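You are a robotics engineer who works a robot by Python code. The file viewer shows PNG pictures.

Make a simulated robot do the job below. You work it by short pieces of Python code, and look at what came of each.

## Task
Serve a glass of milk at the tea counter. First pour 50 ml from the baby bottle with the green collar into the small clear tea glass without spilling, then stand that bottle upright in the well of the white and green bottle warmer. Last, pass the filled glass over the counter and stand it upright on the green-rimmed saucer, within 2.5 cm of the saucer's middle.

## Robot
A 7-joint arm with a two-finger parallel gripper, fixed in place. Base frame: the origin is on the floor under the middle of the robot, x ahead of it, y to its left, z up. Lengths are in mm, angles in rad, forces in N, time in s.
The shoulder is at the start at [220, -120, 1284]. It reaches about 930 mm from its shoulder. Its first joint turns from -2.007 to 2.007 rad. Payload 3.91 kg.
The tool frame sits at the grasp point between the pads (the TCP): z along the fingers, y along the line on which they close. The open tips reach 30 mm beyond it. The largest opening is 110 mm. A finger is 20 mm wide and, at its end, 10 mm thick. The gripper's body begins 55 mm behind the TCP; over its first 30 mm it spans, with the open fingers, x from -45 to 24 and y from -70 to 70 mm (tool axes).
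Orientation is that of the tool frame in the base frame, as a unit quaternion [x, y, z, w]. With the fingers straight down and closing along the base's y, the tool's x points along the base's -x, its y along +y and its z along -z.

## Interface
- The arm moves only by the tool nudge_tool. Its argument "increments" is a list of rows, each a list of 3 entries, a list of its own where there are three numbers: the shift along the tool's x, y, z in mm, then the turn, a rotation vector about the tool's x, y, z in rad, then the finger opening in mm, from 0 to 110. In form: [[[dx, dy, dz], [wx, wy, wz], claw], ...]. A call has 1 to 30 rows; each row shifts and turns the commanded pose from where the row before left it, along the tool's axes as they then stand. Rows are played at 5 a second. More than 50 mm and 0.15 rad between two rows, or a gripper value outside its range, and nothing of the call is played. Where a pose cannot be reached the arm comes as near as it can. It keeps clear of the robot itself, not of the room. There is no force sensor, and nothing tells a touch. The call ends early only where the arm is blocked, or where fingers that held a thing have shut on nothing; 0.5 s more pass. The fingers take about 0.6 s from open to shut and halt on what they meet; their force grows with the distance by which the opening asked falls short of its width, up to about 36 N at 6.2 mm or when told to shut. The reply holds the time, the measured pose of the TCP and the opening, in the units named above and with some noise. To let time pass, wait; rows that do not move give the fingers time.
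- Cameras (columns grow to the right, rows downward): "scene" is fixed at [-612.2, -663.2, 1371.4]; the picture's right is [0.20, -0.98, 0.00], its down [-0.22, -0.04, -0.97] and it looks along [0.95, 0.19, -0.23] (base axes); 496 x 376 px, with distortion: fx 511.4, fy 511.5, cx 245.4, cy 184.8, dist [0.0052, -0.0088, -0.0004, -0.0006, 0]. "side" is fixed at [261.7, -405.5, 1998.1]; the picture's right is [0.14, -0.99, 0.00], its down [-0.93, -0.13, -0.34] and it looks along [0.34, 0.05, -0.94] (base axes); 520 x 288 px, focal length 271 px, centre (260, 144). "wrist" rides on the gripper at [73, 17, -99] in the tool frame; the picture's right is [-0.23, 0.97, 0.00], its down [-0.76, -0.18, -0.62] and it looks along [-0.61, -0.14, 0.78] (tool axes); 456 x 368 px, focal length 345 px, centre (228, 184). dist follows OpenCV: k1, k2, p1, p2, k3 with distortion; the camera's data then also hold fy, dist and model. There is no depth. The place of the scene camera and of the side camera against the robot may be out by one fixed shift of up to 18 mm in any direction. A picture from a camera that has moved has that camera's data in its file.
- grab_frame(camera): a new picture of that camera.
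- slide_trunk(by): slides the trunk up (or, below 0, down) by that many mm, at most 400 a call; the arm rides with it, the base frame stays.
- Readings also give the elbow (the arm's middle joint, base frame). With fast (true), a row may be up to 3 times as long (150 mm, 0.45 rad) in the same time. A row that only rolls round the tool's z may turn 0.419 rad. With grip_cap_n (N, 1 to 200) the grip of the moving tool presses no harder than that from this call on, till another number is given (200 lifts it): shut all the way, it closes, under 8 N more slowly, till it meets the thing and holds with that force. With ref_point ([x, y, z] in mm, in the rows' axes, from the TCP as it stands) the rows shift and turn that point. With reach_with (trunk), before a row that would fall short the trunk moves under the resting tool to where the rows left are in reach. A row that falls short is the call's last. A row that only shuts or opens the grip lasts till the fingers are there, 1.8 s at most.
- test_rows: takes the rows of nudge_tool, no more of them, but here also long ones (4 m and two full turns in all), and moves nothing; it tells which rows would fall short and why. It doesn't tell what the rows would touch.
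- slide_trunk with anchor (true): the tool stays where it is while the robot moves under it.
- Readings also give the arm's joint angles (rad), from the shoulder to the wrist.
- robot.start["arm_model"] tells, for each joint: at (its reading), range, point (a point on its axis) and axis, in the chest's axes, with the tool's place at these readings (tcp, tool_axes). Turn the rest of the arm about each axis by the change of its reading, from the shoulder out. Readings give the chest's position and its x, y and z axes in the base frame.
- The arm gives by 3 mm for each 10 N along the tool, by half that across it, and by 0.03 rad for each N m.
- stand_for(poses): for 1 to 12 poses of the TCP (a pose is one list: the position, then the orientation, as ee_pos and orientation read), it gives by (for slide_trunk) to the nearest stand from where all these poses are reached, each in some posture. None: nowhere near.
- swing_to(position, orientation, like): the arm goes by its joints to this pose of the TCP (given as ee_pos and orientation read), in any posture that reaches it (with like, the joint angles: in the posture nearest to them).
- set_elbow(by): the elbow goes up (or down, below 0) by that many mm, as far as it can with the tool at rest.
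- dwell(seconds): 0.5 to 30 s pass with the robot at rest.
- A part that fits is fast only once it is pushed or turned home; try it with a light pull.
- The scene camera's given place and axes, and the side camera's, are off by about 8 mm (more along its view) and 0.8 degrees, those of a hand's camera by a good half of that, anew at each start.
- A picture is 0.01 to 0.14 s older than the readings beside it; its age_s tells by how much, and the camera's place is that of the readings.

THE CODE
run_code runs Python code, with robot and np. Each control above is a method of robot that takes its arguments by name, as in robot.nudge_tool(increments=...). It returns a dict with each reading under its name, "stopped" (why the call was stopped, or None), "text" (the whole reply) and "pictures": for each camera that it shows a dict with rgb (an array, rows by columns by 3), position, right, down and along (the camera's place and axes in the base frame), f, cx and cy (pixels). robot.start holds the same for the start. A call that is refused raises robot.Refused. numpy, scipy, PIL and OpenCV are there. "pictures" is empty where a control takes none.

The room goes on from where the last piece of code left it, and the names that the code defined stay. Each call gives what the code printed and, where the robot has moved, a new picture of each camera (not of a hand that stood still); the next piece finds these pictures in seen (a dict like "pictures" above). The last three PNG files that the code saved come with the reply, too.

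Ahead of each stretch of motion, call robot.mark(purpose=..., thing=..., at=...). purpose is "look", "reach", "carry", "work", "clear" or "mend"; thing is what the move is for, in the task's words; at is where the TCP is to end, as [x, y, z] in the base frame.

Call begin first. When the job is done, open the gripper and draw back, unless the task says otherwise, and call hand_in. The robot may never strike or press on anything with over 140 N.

Request:
begin()

```text
The code runs in /workdir/runs/start0.
time_s: 0.0
ee_pos: [472.3, 90.8, 1193.9]
orientation: [0.0, 1.0, 0.001, 0.0]
grip_width: 110.0
joint angles: [-0.593, 0.175, 0.112, 2.354, -0.033, 0.614, 0.731]
elbow: [300.3, -56.7, 1652.6]
trunk travel left (down, up): [-859.0, 131.0]
chest position: [222.7, -1.4, 1282.6]
chest axes: [[1.0, 0.0004, -0.0007], [-0.0004, 1.0, 0.0003], [0.0007, -0.0003, 1.0]]
at 0 s; pictures: scene, wrist, side
```

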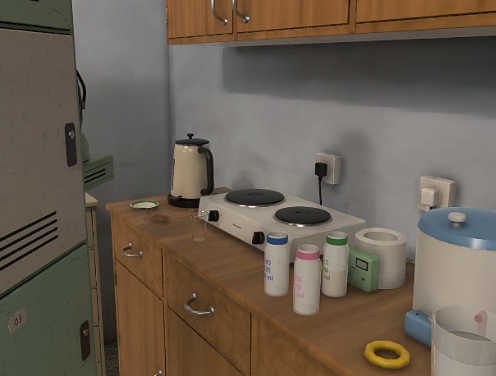

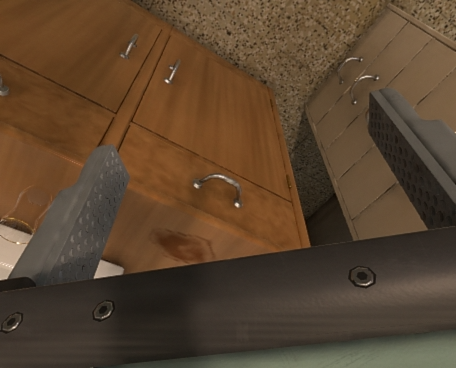

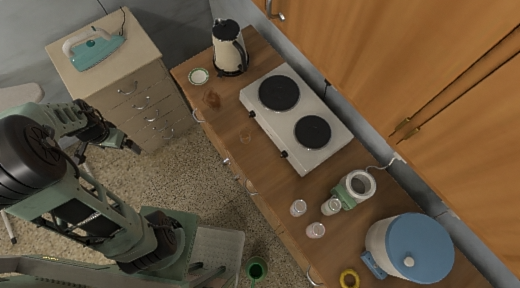

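```python
from PIL import Image
import cv2
S=robot.start
print({k:v for k,v in S.items() if k not in('pictures','text')})
for k,p in S['pictures'].items():
    print(k,{a:b for a,b in p.items() if a!='rgb'})
def crop(p,box,sc,name):
    im=Image.fromarray(p['rgb'] if isinstance(p,dict) else p).crop(box)
    im=im.resize((im.width*sc,im.height*sc),Image.BICUBIC); im.save(name)
P=S['pictures']
crop(P['scene'],(0,0,496,376),3,'a.png')
crop(P['side'],(0,0,520,288),3,'b.png')
crop(P['wrist'],(0,0,456,368),3,'c.png')
```

```text
{'stopped': None, 'time_s': 0.0, 'ee_pos': [472.3, 90.8, 1193.9], 'orientation': [0.0, 1.0, 0.001, 0.0], 'grip_width': 110.0, 'joint angles': [-0.593, 0.175, 0.112, 2.354, -0.033, 0.614, 0.731], 'elbow': [300.3, -56.7, 1652.6], 'trunk travel left (down, up)': [-859.0, 131.0], 'chest position': [222.7, -1.4, 1282.6], 'chest axes': [[1.0, 0.0004, -0.0007], [-0.0004, 1.0, 0.0003], [0.0007, -0.0003, 1.0]], 'arm_model': {'at': [-0.59306, 0.17418, 0.11222, 2.35462, -0.03403, 0.61401, 0.73094], 'range': [[-1.95477, 1.95477], [-0.31416, 2.70526], [-2.56563, 2.56563], [0.03491, 2.56563], [-2.86234, 2.86234], [-2.00713, 2.00713], [-3.00197, 3.00197]], 'point': [[-0.8, -119.7, -99.6], [-0.9, -119.7, 0.4], [15.5, -108.6, 113.2], [82.2, -58.3, 369.7], [152.6, 3.1, 303.1], [251.5, 91.6, 115.1], [251.5, 91.6, 45.1]], 'axis': [[0.0007, -0.0003, -1.0], [-0.5588, 0.8293, -0.0006], [0.143, 0.0971, 0.9849], [-0.6468, 0.7624, 0.0188], [0.4295, 0.3845, -0.8171], [-0.6679, 0.7443, -0.0008], [0.0008, -0.0004, -1.0]], 'slides': [False, False, False, False, False, False, False], 'tcp': [251.7, 91.5, -89.9], 'tool_axes': [[-1.0, -0.0004, -0.0008], [-0.0004, 1.0, -0.0004], [0.0008, -0.0004, -1.0]]}}
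scene {'position': array([-612.2, -663.2, 1371.4]), 'right': array([ 0.1968, -0.9805,  0.    ]), 'down': array([-0.2221, -0.0446, -0.974 ]), 'along': array([ 0.955 ,  0.1917, -0.2265]), 'f': 511.4, 'cx': 245.4, 'cy': 184.8, 'fy': 511.5, 'dist': array([ 0.0052, -0.0088, -0.0004, -0.0006,  0.    ]), 'model': 'radial', 'age_s': 0.016}
wrist {'position': array([ 401.1,  108.7, 1292. ]), 'right': array([ 2.272e-01,  9.738e-01, -5.000e-04]), 'down': array([ 0.7626, -0.1777,  0.622 ]), 'along': array([ 0.6057, -0.1417, -0.783 ]), 'f': 345.4, 'cx': 228.0, 'cy': 184.0, 'age_s': 0.023}
side {'position': array([ 261.7, -405.5, 1998.1]), 'right': array([ 0.1437, -0.9896,  0.    ]), 'down': array([-0.9289, -0.1349, -0.345 ]), 'along': array([ 0.3414,  0.0496, -0.9386]), 'f': 270.6, 'cx': 260.0, 'cy': 144.0, 'age_s': 0.034}
at 0 s; pictures: a.png, b.png, c.png
```

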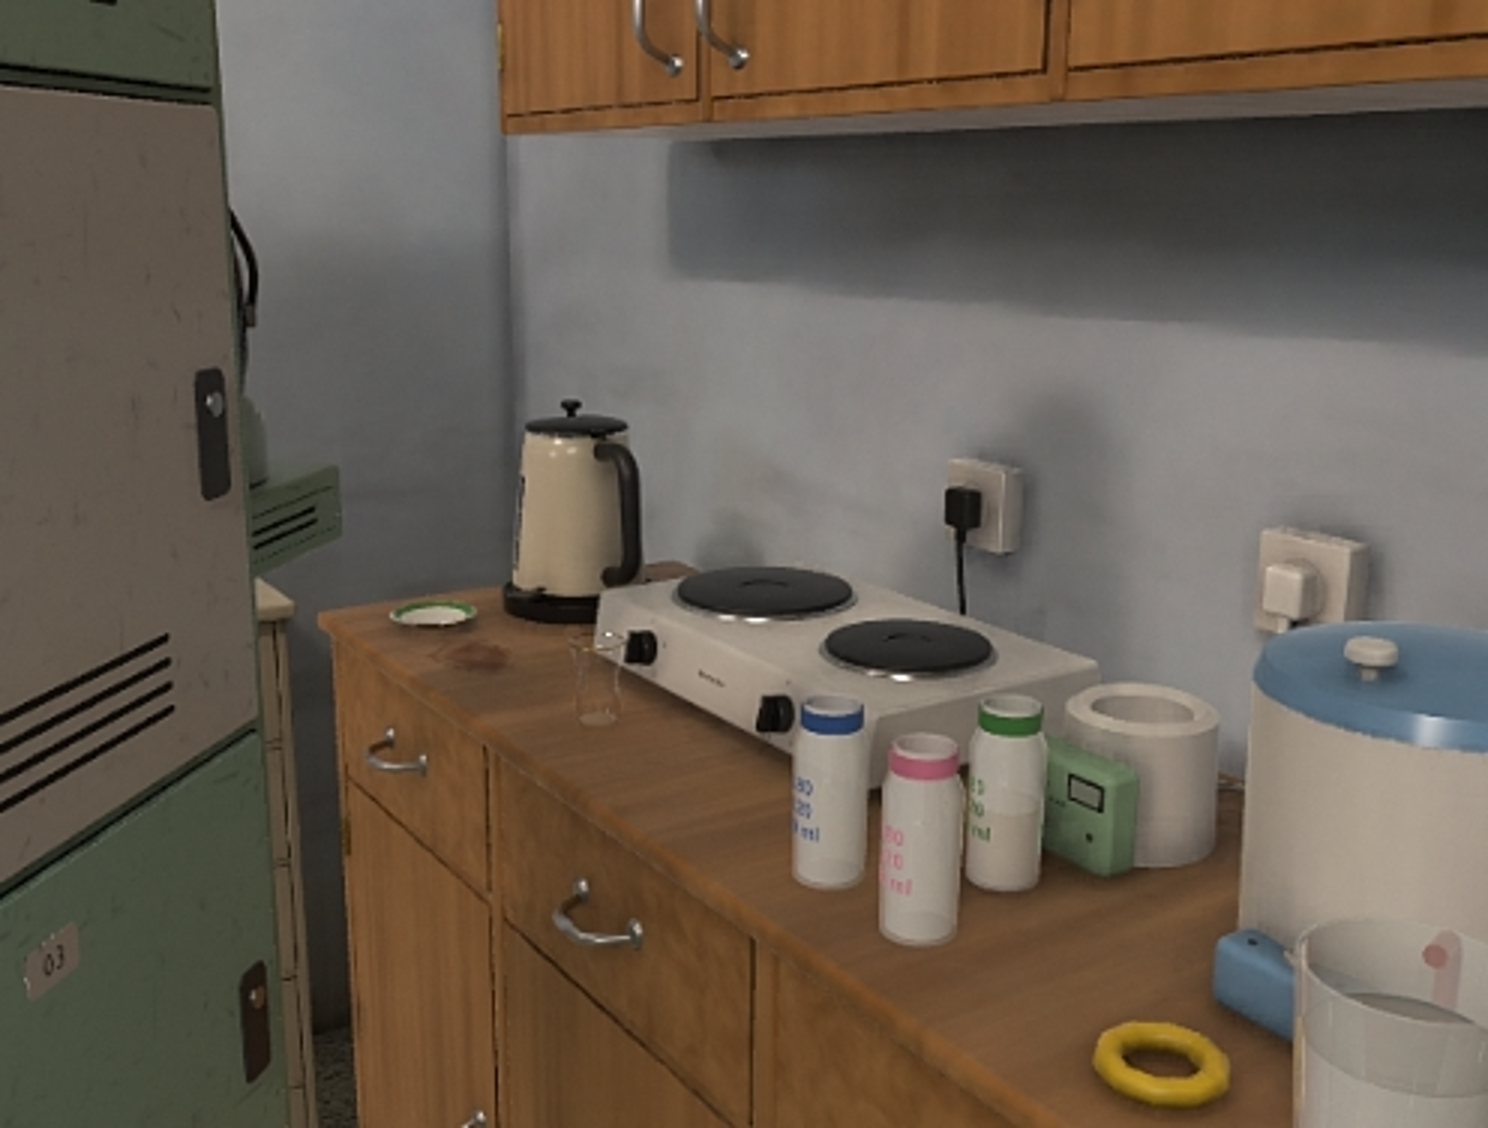

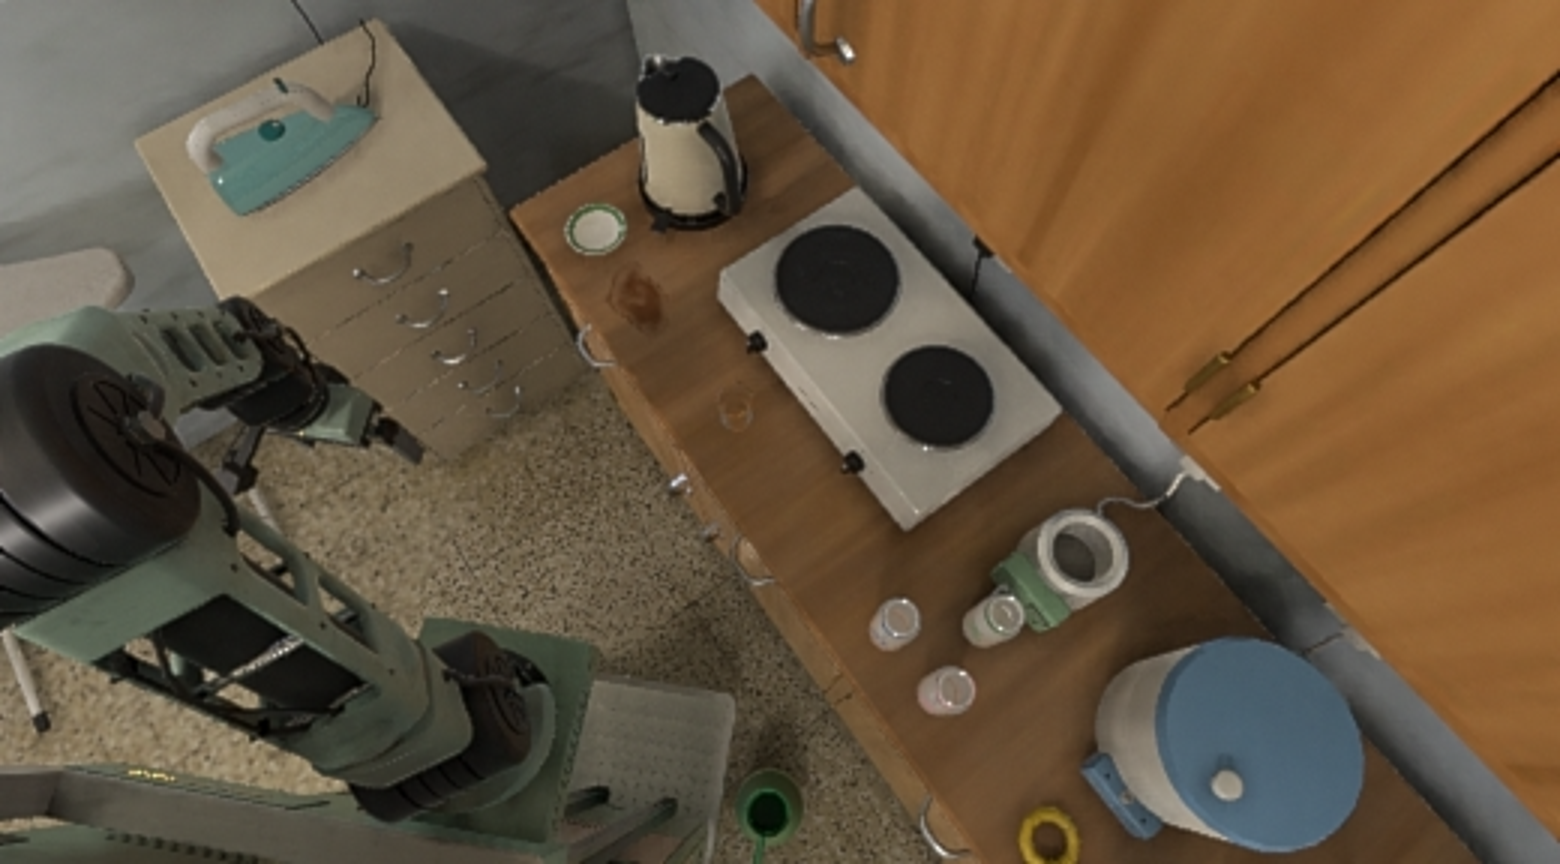

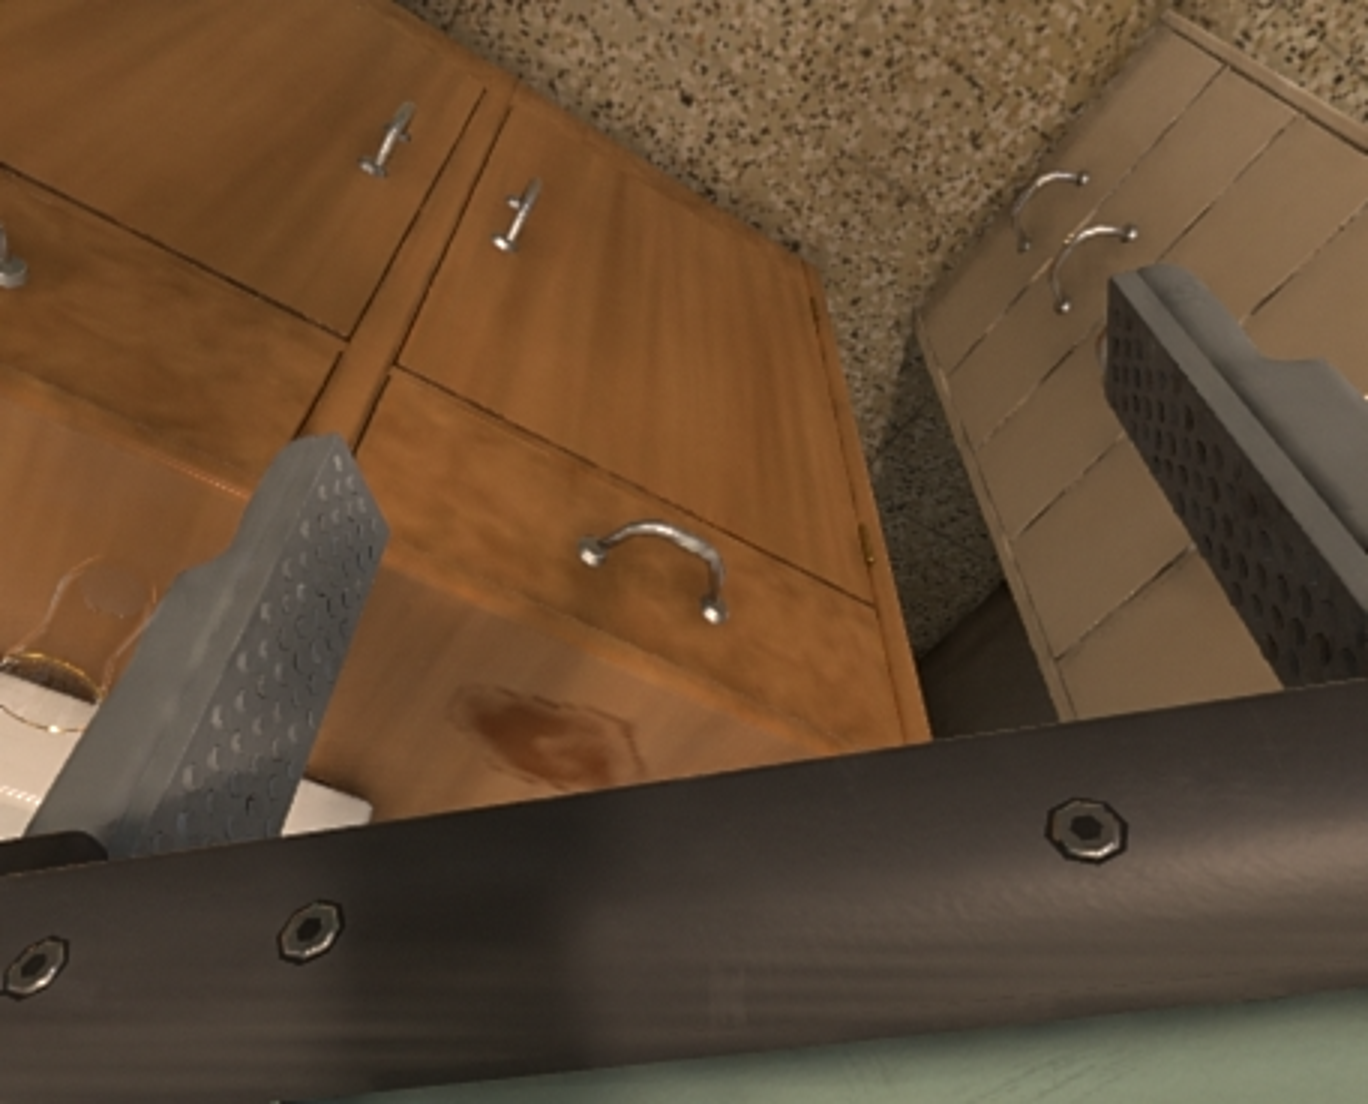

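```python
from scipy.spatial.transform import Rotation as Rot
def avg(cam,n=8):
    ims=[]
    for i in range(n):
        r=robot.grab_frame(camera=cam); p=r['pictures'][cam]; ims.append(p['rgb'].astype(float))
    p=dict(p); p['f32']=np.mean(ims,0); p['rgb']=np.clip(p['f32']+.5,0,255).astype(np.uint8); p['all']=ims
    return p
A0={c:avg(c,10) for c in ('scene','side','wrist')}
def ray(p,u,v):
    x=(u-p['cx'])/p['f']; y=(v-p['cy'])/p.get('fy',p['f'])
    if 'dist' in p:
        K=np.array([[p['f'],0,p['cx']],[0,p['fy'],p['cy']],[0,0,1]])
        x,y=cv2.undistortPoints(np.array([[[u,v]]],float),K,np.array(p['dist']))[0,0]
    d=x*np.array(p['right'])+y*np.array(p['down'])+np.array(p['along'])
    return np.array(p['position']),d/np.linalg.norm(d)
def proj(p,X):
    X=np.atleast_2d(X)-p['position']
    x=X@p['right']/(X@p['along']); y=X@p['down']/(X@p['along'])
    if 'dist' in p:
        k1,k2,p1,p2,k3=p['dist']; r2=x*x+y*y; k=1+k1*r2+k2*r2*r2
        x,y=x*k+2*p1*x*y+p2*(r2+2*x*x), y*k+p1*(r2+2*y*y)+2*p2*x*y
    return np.c_[p['cx']+p['f']*x,p['cy']+p.get('fy',p['f'])*y]
def tri(*rays):
    A=np.zeros((3,3));b=np.zeros(3)
    for o,d in rays:
        M=np.eye(3)-np.outer(d,d);A+=M;b+=M@o
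    X=np.linalg.solve(A,b)
    return X.round(1),[round(float(np.linalg.norm(np.cross(X-o,d))),1) for o,d in rays]
def onz(p,u,v,z):
    o,d=ray(p,u,v); return o+d*(z-o[2])/d[2]
from PIL import ImageDraw
def zoom(p,box,sc,name,curves=None,gain=None,grid=10):
    a=p['f32'] if 'f32' in p else p['rgb'].astype(float)
    x0,y0,x1,y1=box
    a=a[y0:y1,x0:x1]
    if gain:
        lo,hi=np.percentile(a,[0.5,99.8]); a=(a-lo)/(hi-lo)*255
    a=cv2.resize(a.astype(np.float32),None,fx=sc,fy=sc,interpolation=cv2.INTER_CUBIC)
    im=Image.fromarray(np.clip(a,0,255).astype(np.uint8)); d=ImageDraw.Draw(im)
    if grid:
        for x in range((x0//grid+1)*grid,x1,grid):
            d.line([((x-x0)*sc,0),((x-x0)*sc,8)],fill='yellow'); d.text(((x-x0)*sc+2,8),str(x),fill='yellow')
        for y in range((y0//grid+1)*grid,y1,grid):
            d.line([(0,(y-y0)*sc),(8,(y-y0)*sc)],fill='yellow'); d.text((10,(y-y0)*sc-4),str(y),fill='yellow')
    for c in curves or []:
        uv=(proj(p,c)-[x0,y0])*sc
        if len(uv)>1: d.line([tuple(q) for q in uv],fill='cyan')
        else: d.ellipse([uv[0,0]-3,uv[0,1]-3,uv[0,0]+3,uv[0,1]+3],outline='red')
    im.save(name)
zoom(A0['scene'],(250,215,420,325),8,'a.png')
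zoom(A0['side'],(275,155,395,250),11,'b.png')
zoom(A0['scene'],(100,180,230,260),10,'c.png')
print(robot.grab_frame(camera='side')['text'])
```

```text
taken
at 0 s; pictures: a.png, b.png, c.png
```

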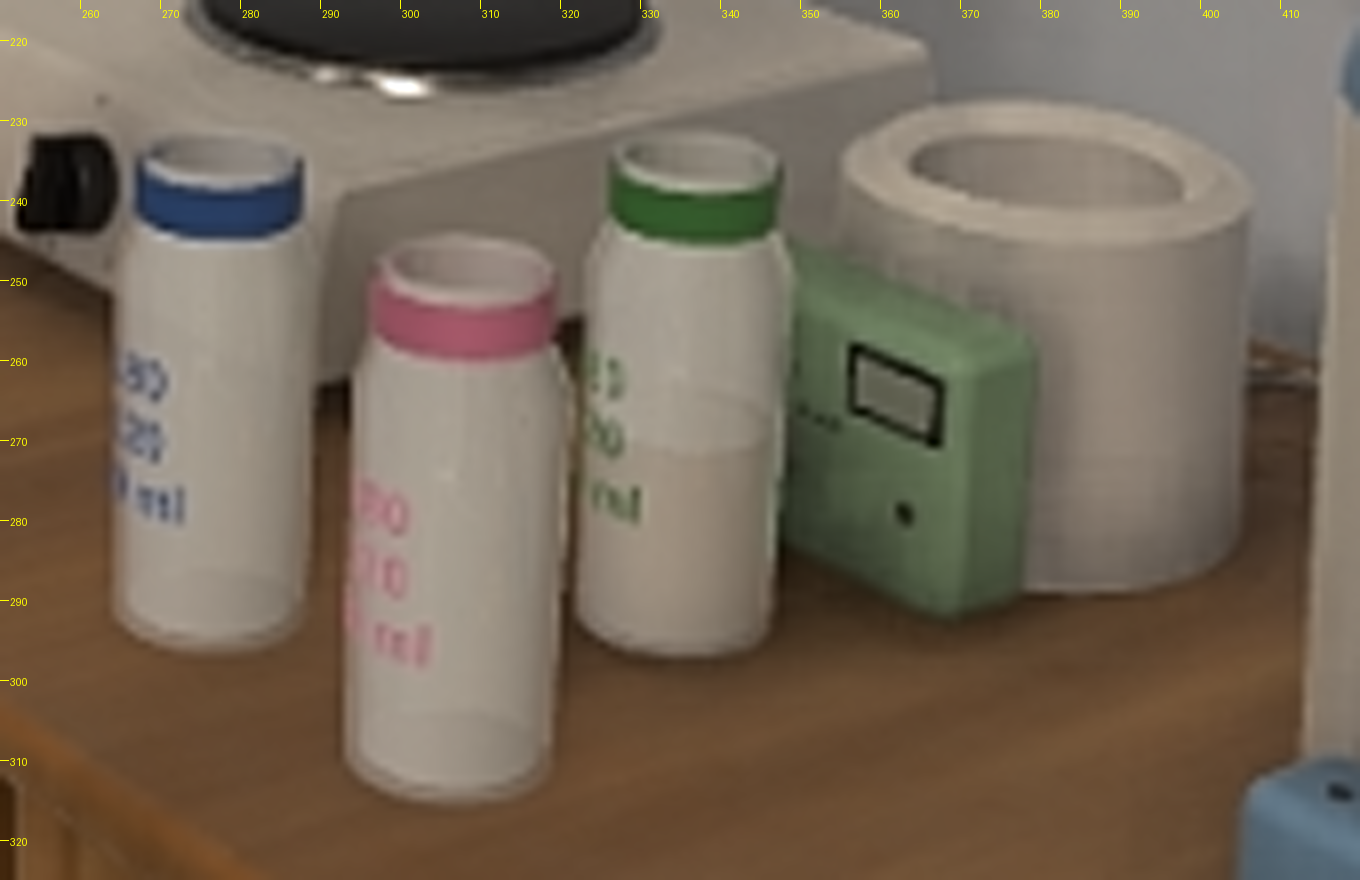

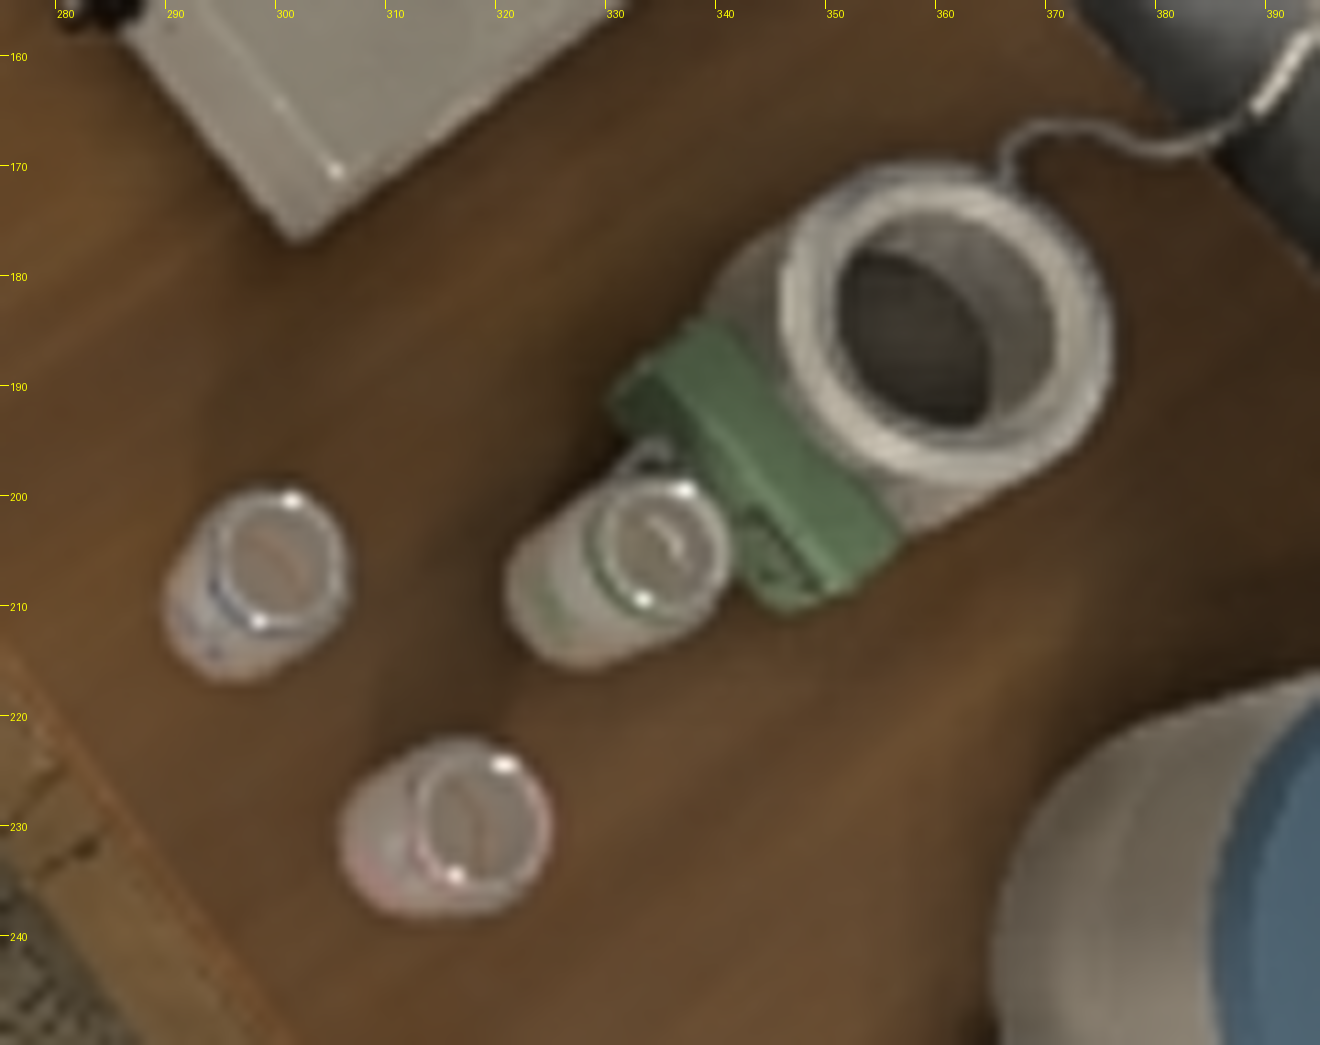

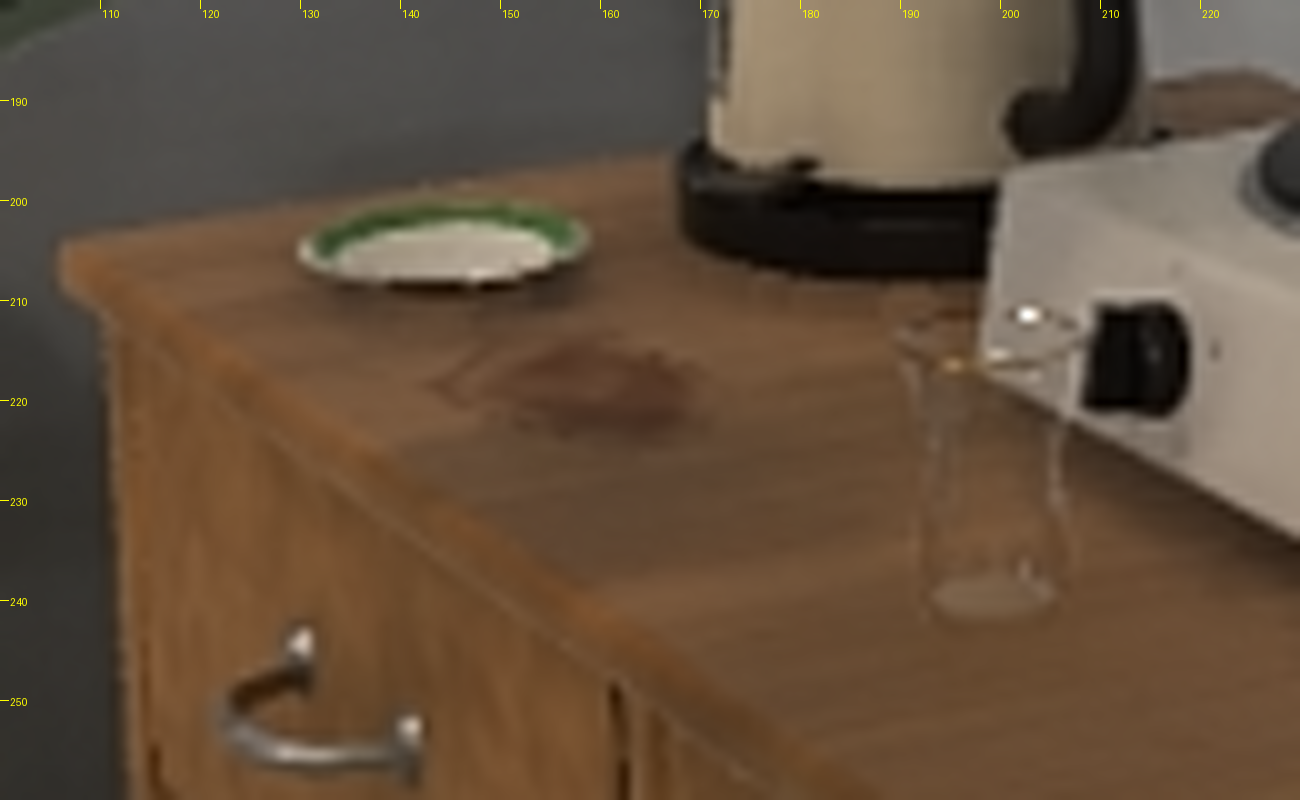

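```python
zoom(A0['side'],(160,50,290,180),9,'a.png')
zoom(A0['wrist'],(0,150,120,270),10,'b.png',gain=True)
zoom(A0['scene'],(100,180,300,376),6,'c.png')
sc,sd,wr=A0['scene'],A0['side'],A0['wrist']
pts={'green_top':((337,235.2),(335.4,204.8)),'blue_top':((277.5,235),(300.5,205.8)),'pink_top':((308.2,248.5),(318.8,229.7)),
'warm_top':((380.9,236.3),(361,184.4)),'saucer':((144.3,204.5),(198.6,76.5)),'corner':((105.7,204.5),(170,70.5)),
'glassbase':((199.3,239.6),(245.3,138.5)),'glassrim':((199.3,213.8),(245.5,133))}
for k,(a,b) in pts.items(): print(k,tri(ray(sc,*a),ray(sd,*b)))
```

```text
green_top (array([ 427. , -650.9, 1025.3]), [0.2, 0.2])
blue_top (array([ 405.8, -528.5, 1024.8]), [0.7, 0.7])
pink_top (array([ 334.4, -598.3, 1025.5]), [0.4, 0.4])
warm_top (array([ 520.4, -747.7,  998.4]), [1.0, 1.0])
saucer (array([944.6, -10.7, 918.5]), [5.3, 5.3])
corner (array([966.7, 138.8, 904.1]), [6.6, 6.6])
glassbase (array([ 674.2, -278.4,  905.8]), [2.8, 2.8])
glassrim (array([ 669. , -282.8,  981.4]), [4.0, 4.0])
at 0 s; pictures: a.png, b.png, c.png
```

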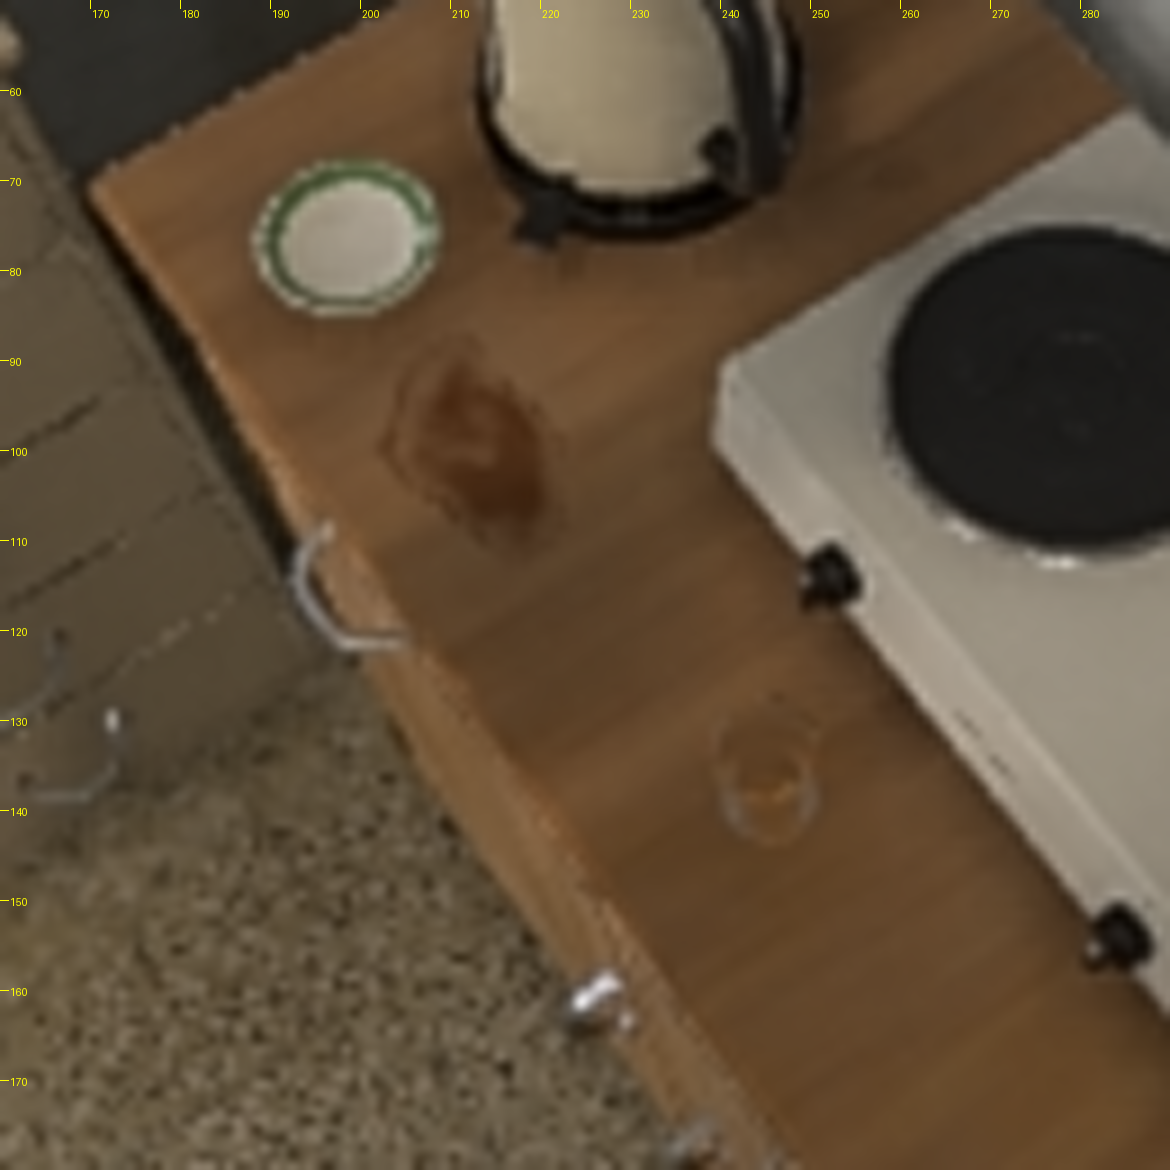

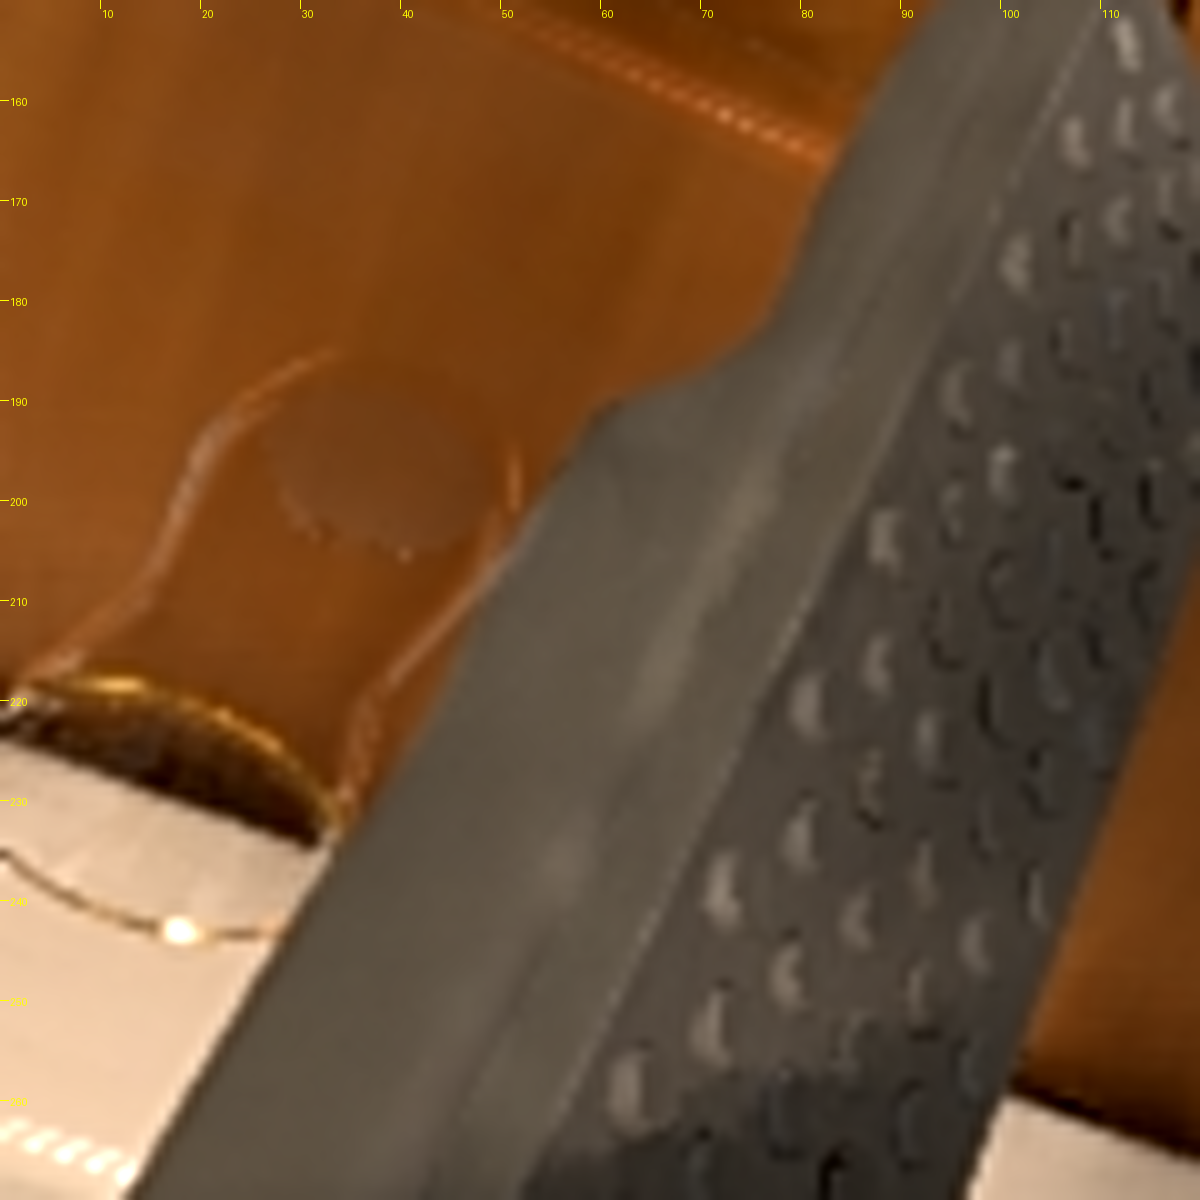

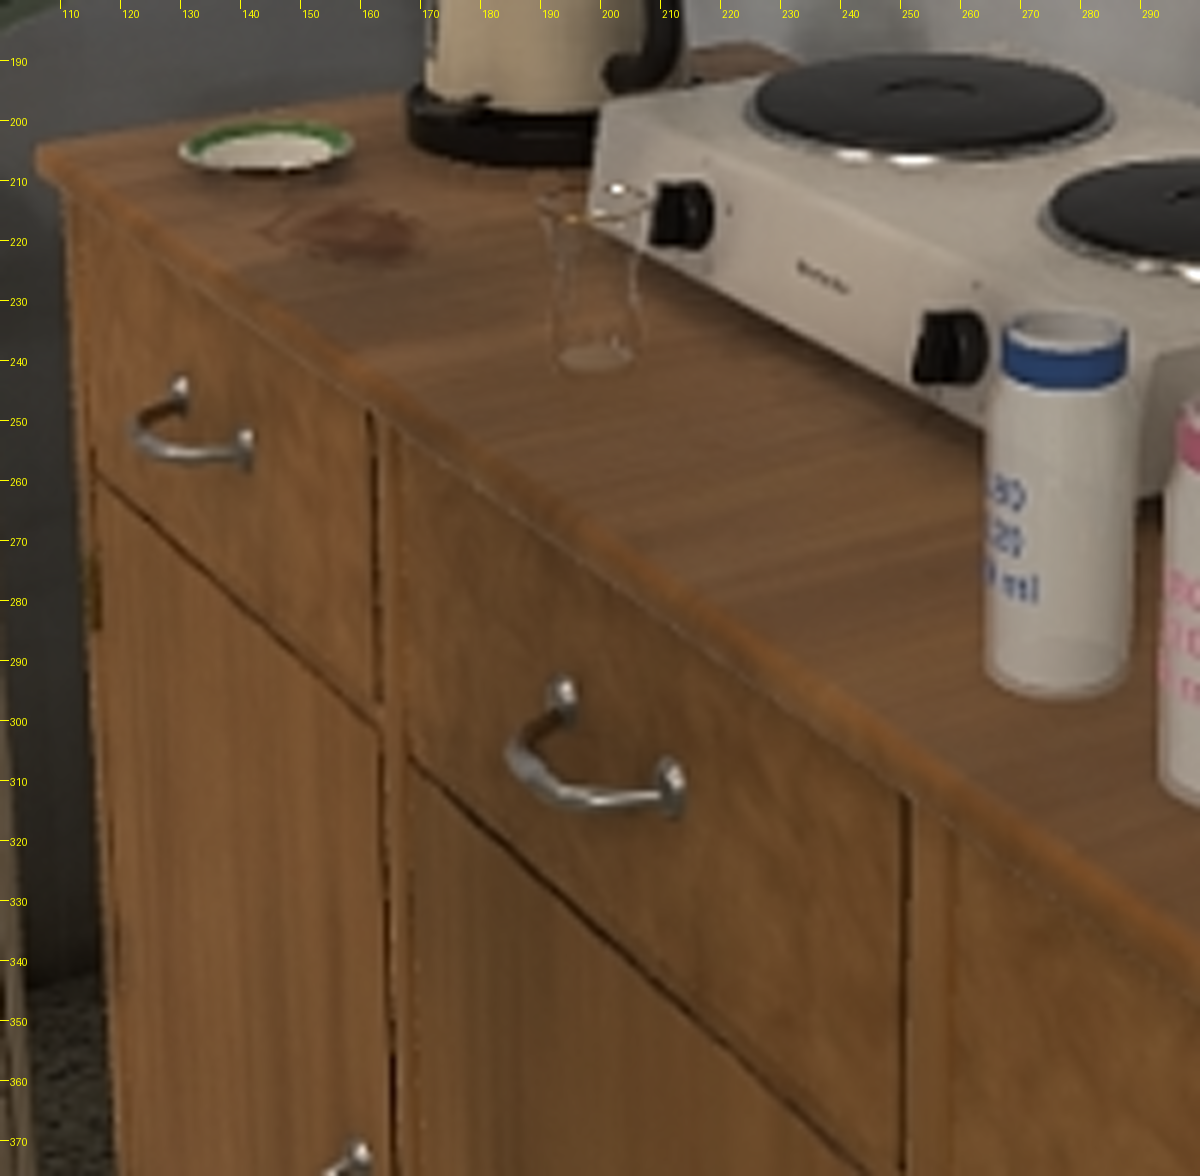

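```python
zoom(wr,(160,150,280,280),9,'a.png')
for k,(a,b) in {'kettleknob':((190.3,135.3),(223.5,23.5)),'plate1':((255,196.5),(279,92.5)),'plate2':((303,214.7),(312.8,131.7)),'steriknob':((457,217),(408.7,261.7)),'ring':((387,353),(349.7,279.5)),'backcorner':((224.5,187),(250.3,24.5)),'stoveBR':((365.5,220.5),(353.3,137)),'stoveFL':((200.5,197.5),(240.3,90))}.items():
    print(k,tri(ray(sc,*a),ray(sd,*b)))
for uv in [(170,70.5),(250.3,24.5),(275,214),(301.5,250),(373,155),(395,180.5),(490,288)]: print(uv,onz(sd,*uv,902).round())
print('glass 3 view',tri(ray(sc,199.3,239.6),ray(sd,245.3,138.5),ray(wr,38,196.8)),tri(ray(sc,199.3,213.8),ray(sd,245.5,133),ray(wr,15.5,231)))
# cabinet
for z in (1350,1380,1400,1430,1450):
    print(z,[onz(sd,*uv,z).round()[:2] for uv in [(252,0),(385,137),(520,283)]])
for uv in [(168,44),(496,26)]:
    o,d=ray(sc,*uv); print([(o+d*t).round() for t in (700,900,1100,1500,1700,1900)])
# top-down rectified map
def rect(p,z,x0=100,x1=1300,y0=-1100,y1=300,s=0.8):
    W=int((y1-y0)*s);H=int((x1-x0)*s)
    jj,ii=np.meshgrid(np.arange(W),np.arange(H))
    X=np.c_[(x1-ii/s).ravel(),(y1-jj/s).ravel(),np.full(W*H,z)]
    uv=(proj(p,X)-.5).astype(np.float32).reshape(H,W,2)
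    im=Image.fromarray(cv2.remap(p['rgb'],uv[...,0],uv[...,1],cv2.INTER_CUBIC)); d=ImageDraw.Draw(im)
    for x in range(x0,x1,100): d.line([(0,(x1-x)*s),(W,(x1-x)*s)],fill=(255,255,0)); d.text((2,(x1-x)*s-12),str(x))
    for y in range(y0,y1,100): d.line([((y1-y)*s,0),((y1-y)*s,H)],fill=(255,255,0)); d.text(((y1-y)*s+2,2),str(y))
    return im
rect(sd,902).save('b.png')
```

```text
kettleknob (array([1065.9, -136.5, 1139.1]), [3.0, 3.0])
plate1 (array([ 874.9, -396.7,  983.8]), [2.1, 2.1])
plate2 (array([ 714.9, -555.9,  981.5]), [0.9, 0.9])
steriknob (array([ 274.8, -851.1, 1121.5]), [0.3, 0.3])
ring (array([ 186.8, -744.8,  905.1]), [0.9, 0.9])
backcorner (array([1296.8, -200.4,  906.4]), [4.4, 4.4])
stoveBR (array([ 718.3, -721.1,  974.4]), [1.6, 1.6])
stoveFL (array([ 869. , -227.2,  973.4]), [3.4, 3.4])
(170, 70.5) [970. 133. 902.]
(250.3, 24.5) [1302. -204.  902.]
(275, 214) [ 378. -448.  902.]
(301.5, 250) [ 261. -564.  902.]
(373, 155) [ 680. -830.  902.]
(395, 180.5) [ 582. -920.  902.]
(490, 288) [  232. -1249.   902.]
glass 3 view (array([ 681.6, -271.3,  889.8]), [12.2, 7.9, 14.1]) (array([ 681. , -274.3,  962.5]), [14.2, 10.3, 14.9])
1350 [array([ 975., -276.]), array([ 563., -687.]), array([ 263., -969.])]
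1380 [array([ 942., -282.]), array([ 549., -674.]), array([ 263., -943.])]
1400 [array([ 920., -286.]), array([ 540., -665.]), array([ 263., -926.])]
1430 [array([ 887., -292.]), array([ 526., -652.]), array([ 263., -900.])]
1450 [array([ 865., -296.]), array([ 516., -644.]), array([ 263., -882.])]
[array([  47., -428., 1399.]), array([ 235., -361., 1407.]), array([ 423., -294., 1415.]), array([ 799., -159., 1431.]), array([ 988.,  -92., 1438.]), array([1176.,  -25., 1446.])]
[array([  66., -830., 1417.]), array([ 260., -877., 1430.]), array([ 454., -925., 1443.]), array([  841., -1020.,  1470.]), array([ 1035., -1068.,  1483.]), array([ 1229., -1115.,  1496.])]
at 0 s; pictures: a.png, b.png
```

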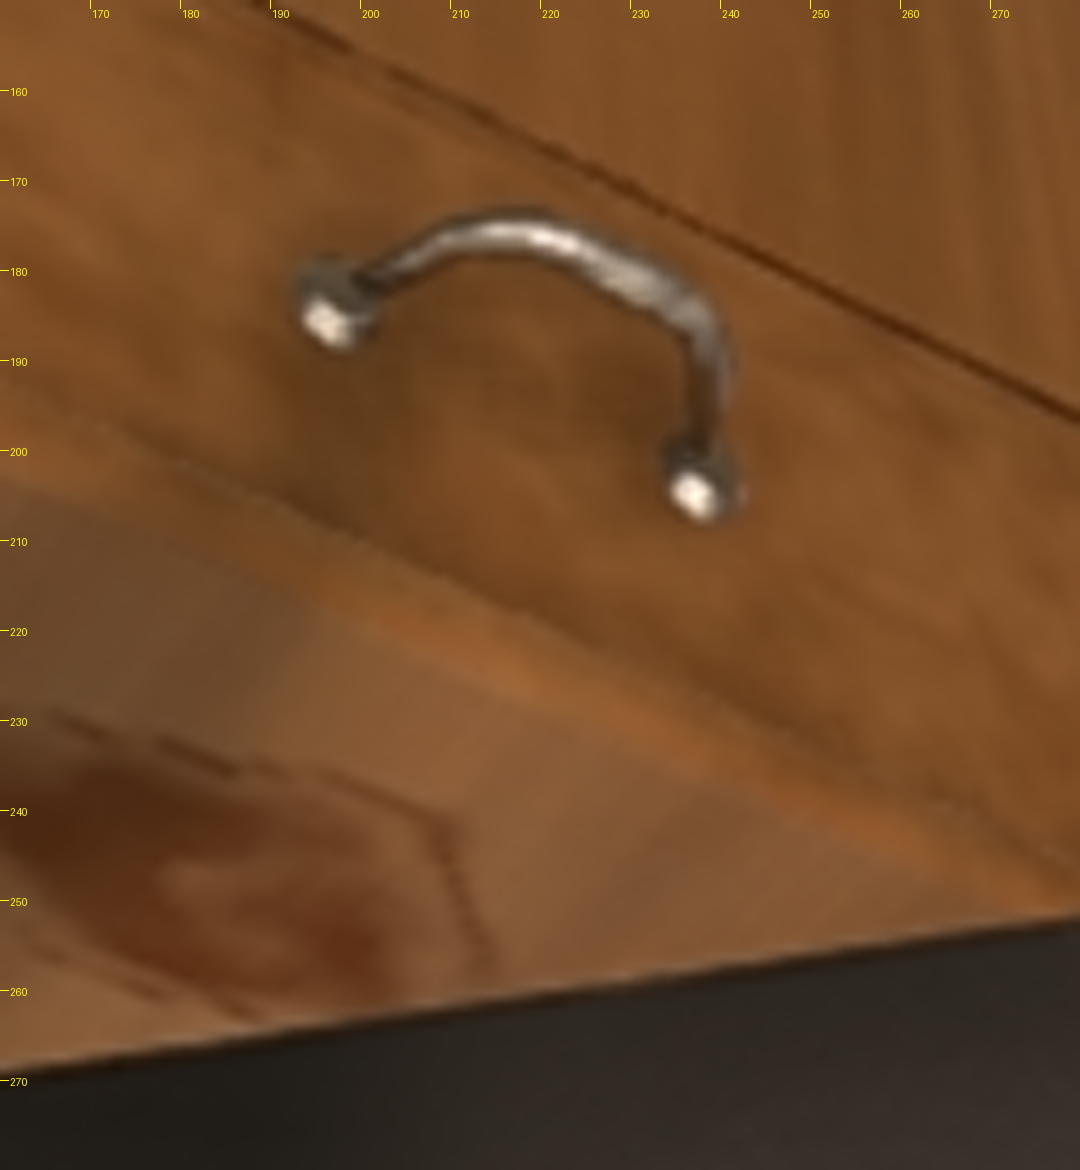

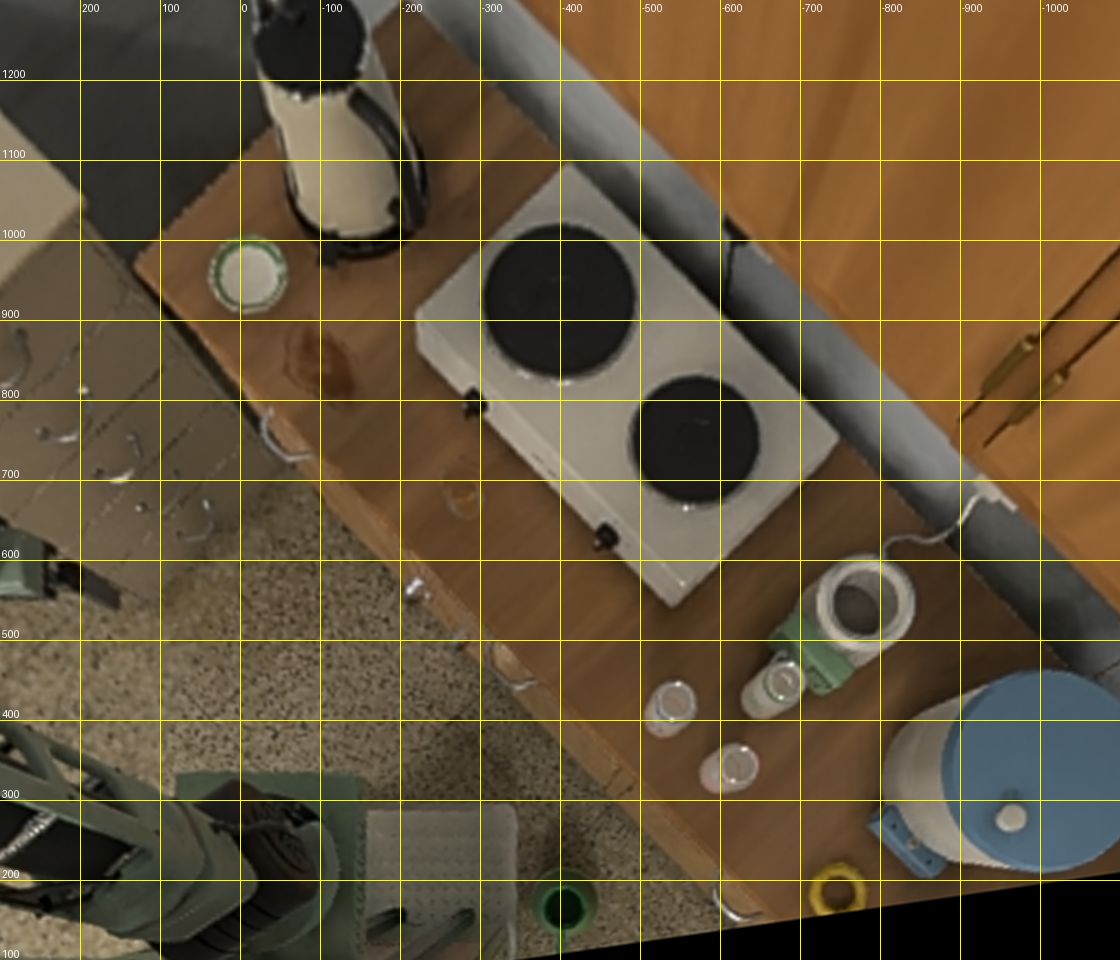

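```python
def pose(r): return np.array(r['ee_pos'],float),Rot.from_quat(r['orientation']).as_matrix()
p0,R0=pose(S)
def box(x,y,z):
    c=np.array([[x[i],y[j],z[k]] for i,j,k in [(0,0,0),(1,0,0),(1,1,0),(0,1,0),(0,0,0),(0,0,1),(1,0,1),(1,0,0),(1,0,1),(1,1,1),(1,1,0),(1,1,1),(0,1,1),(0,1,0),(0,1,1),(0,0,1)]],float); return c
cur=[box((-10,10),(55,65),(-55,30))@R0.T+p0,box((-10,10),(-55,-65),(-55,30))@R0.T+p0,box((-45,24),(-70,70),(-85,-55))@R0.T+p0]
zoom(sd,(50,85,160,180),11,'a.png',curves=cur,gain=True)
zoom(sd,(50,85,160,180),11,'b.png',gain=True)
zoom(wr,(80,10,330,290),4,'c.png',gain=True,grid=20)
```

```text
at 0 s; pictures: a.png, b.png, c.png
```

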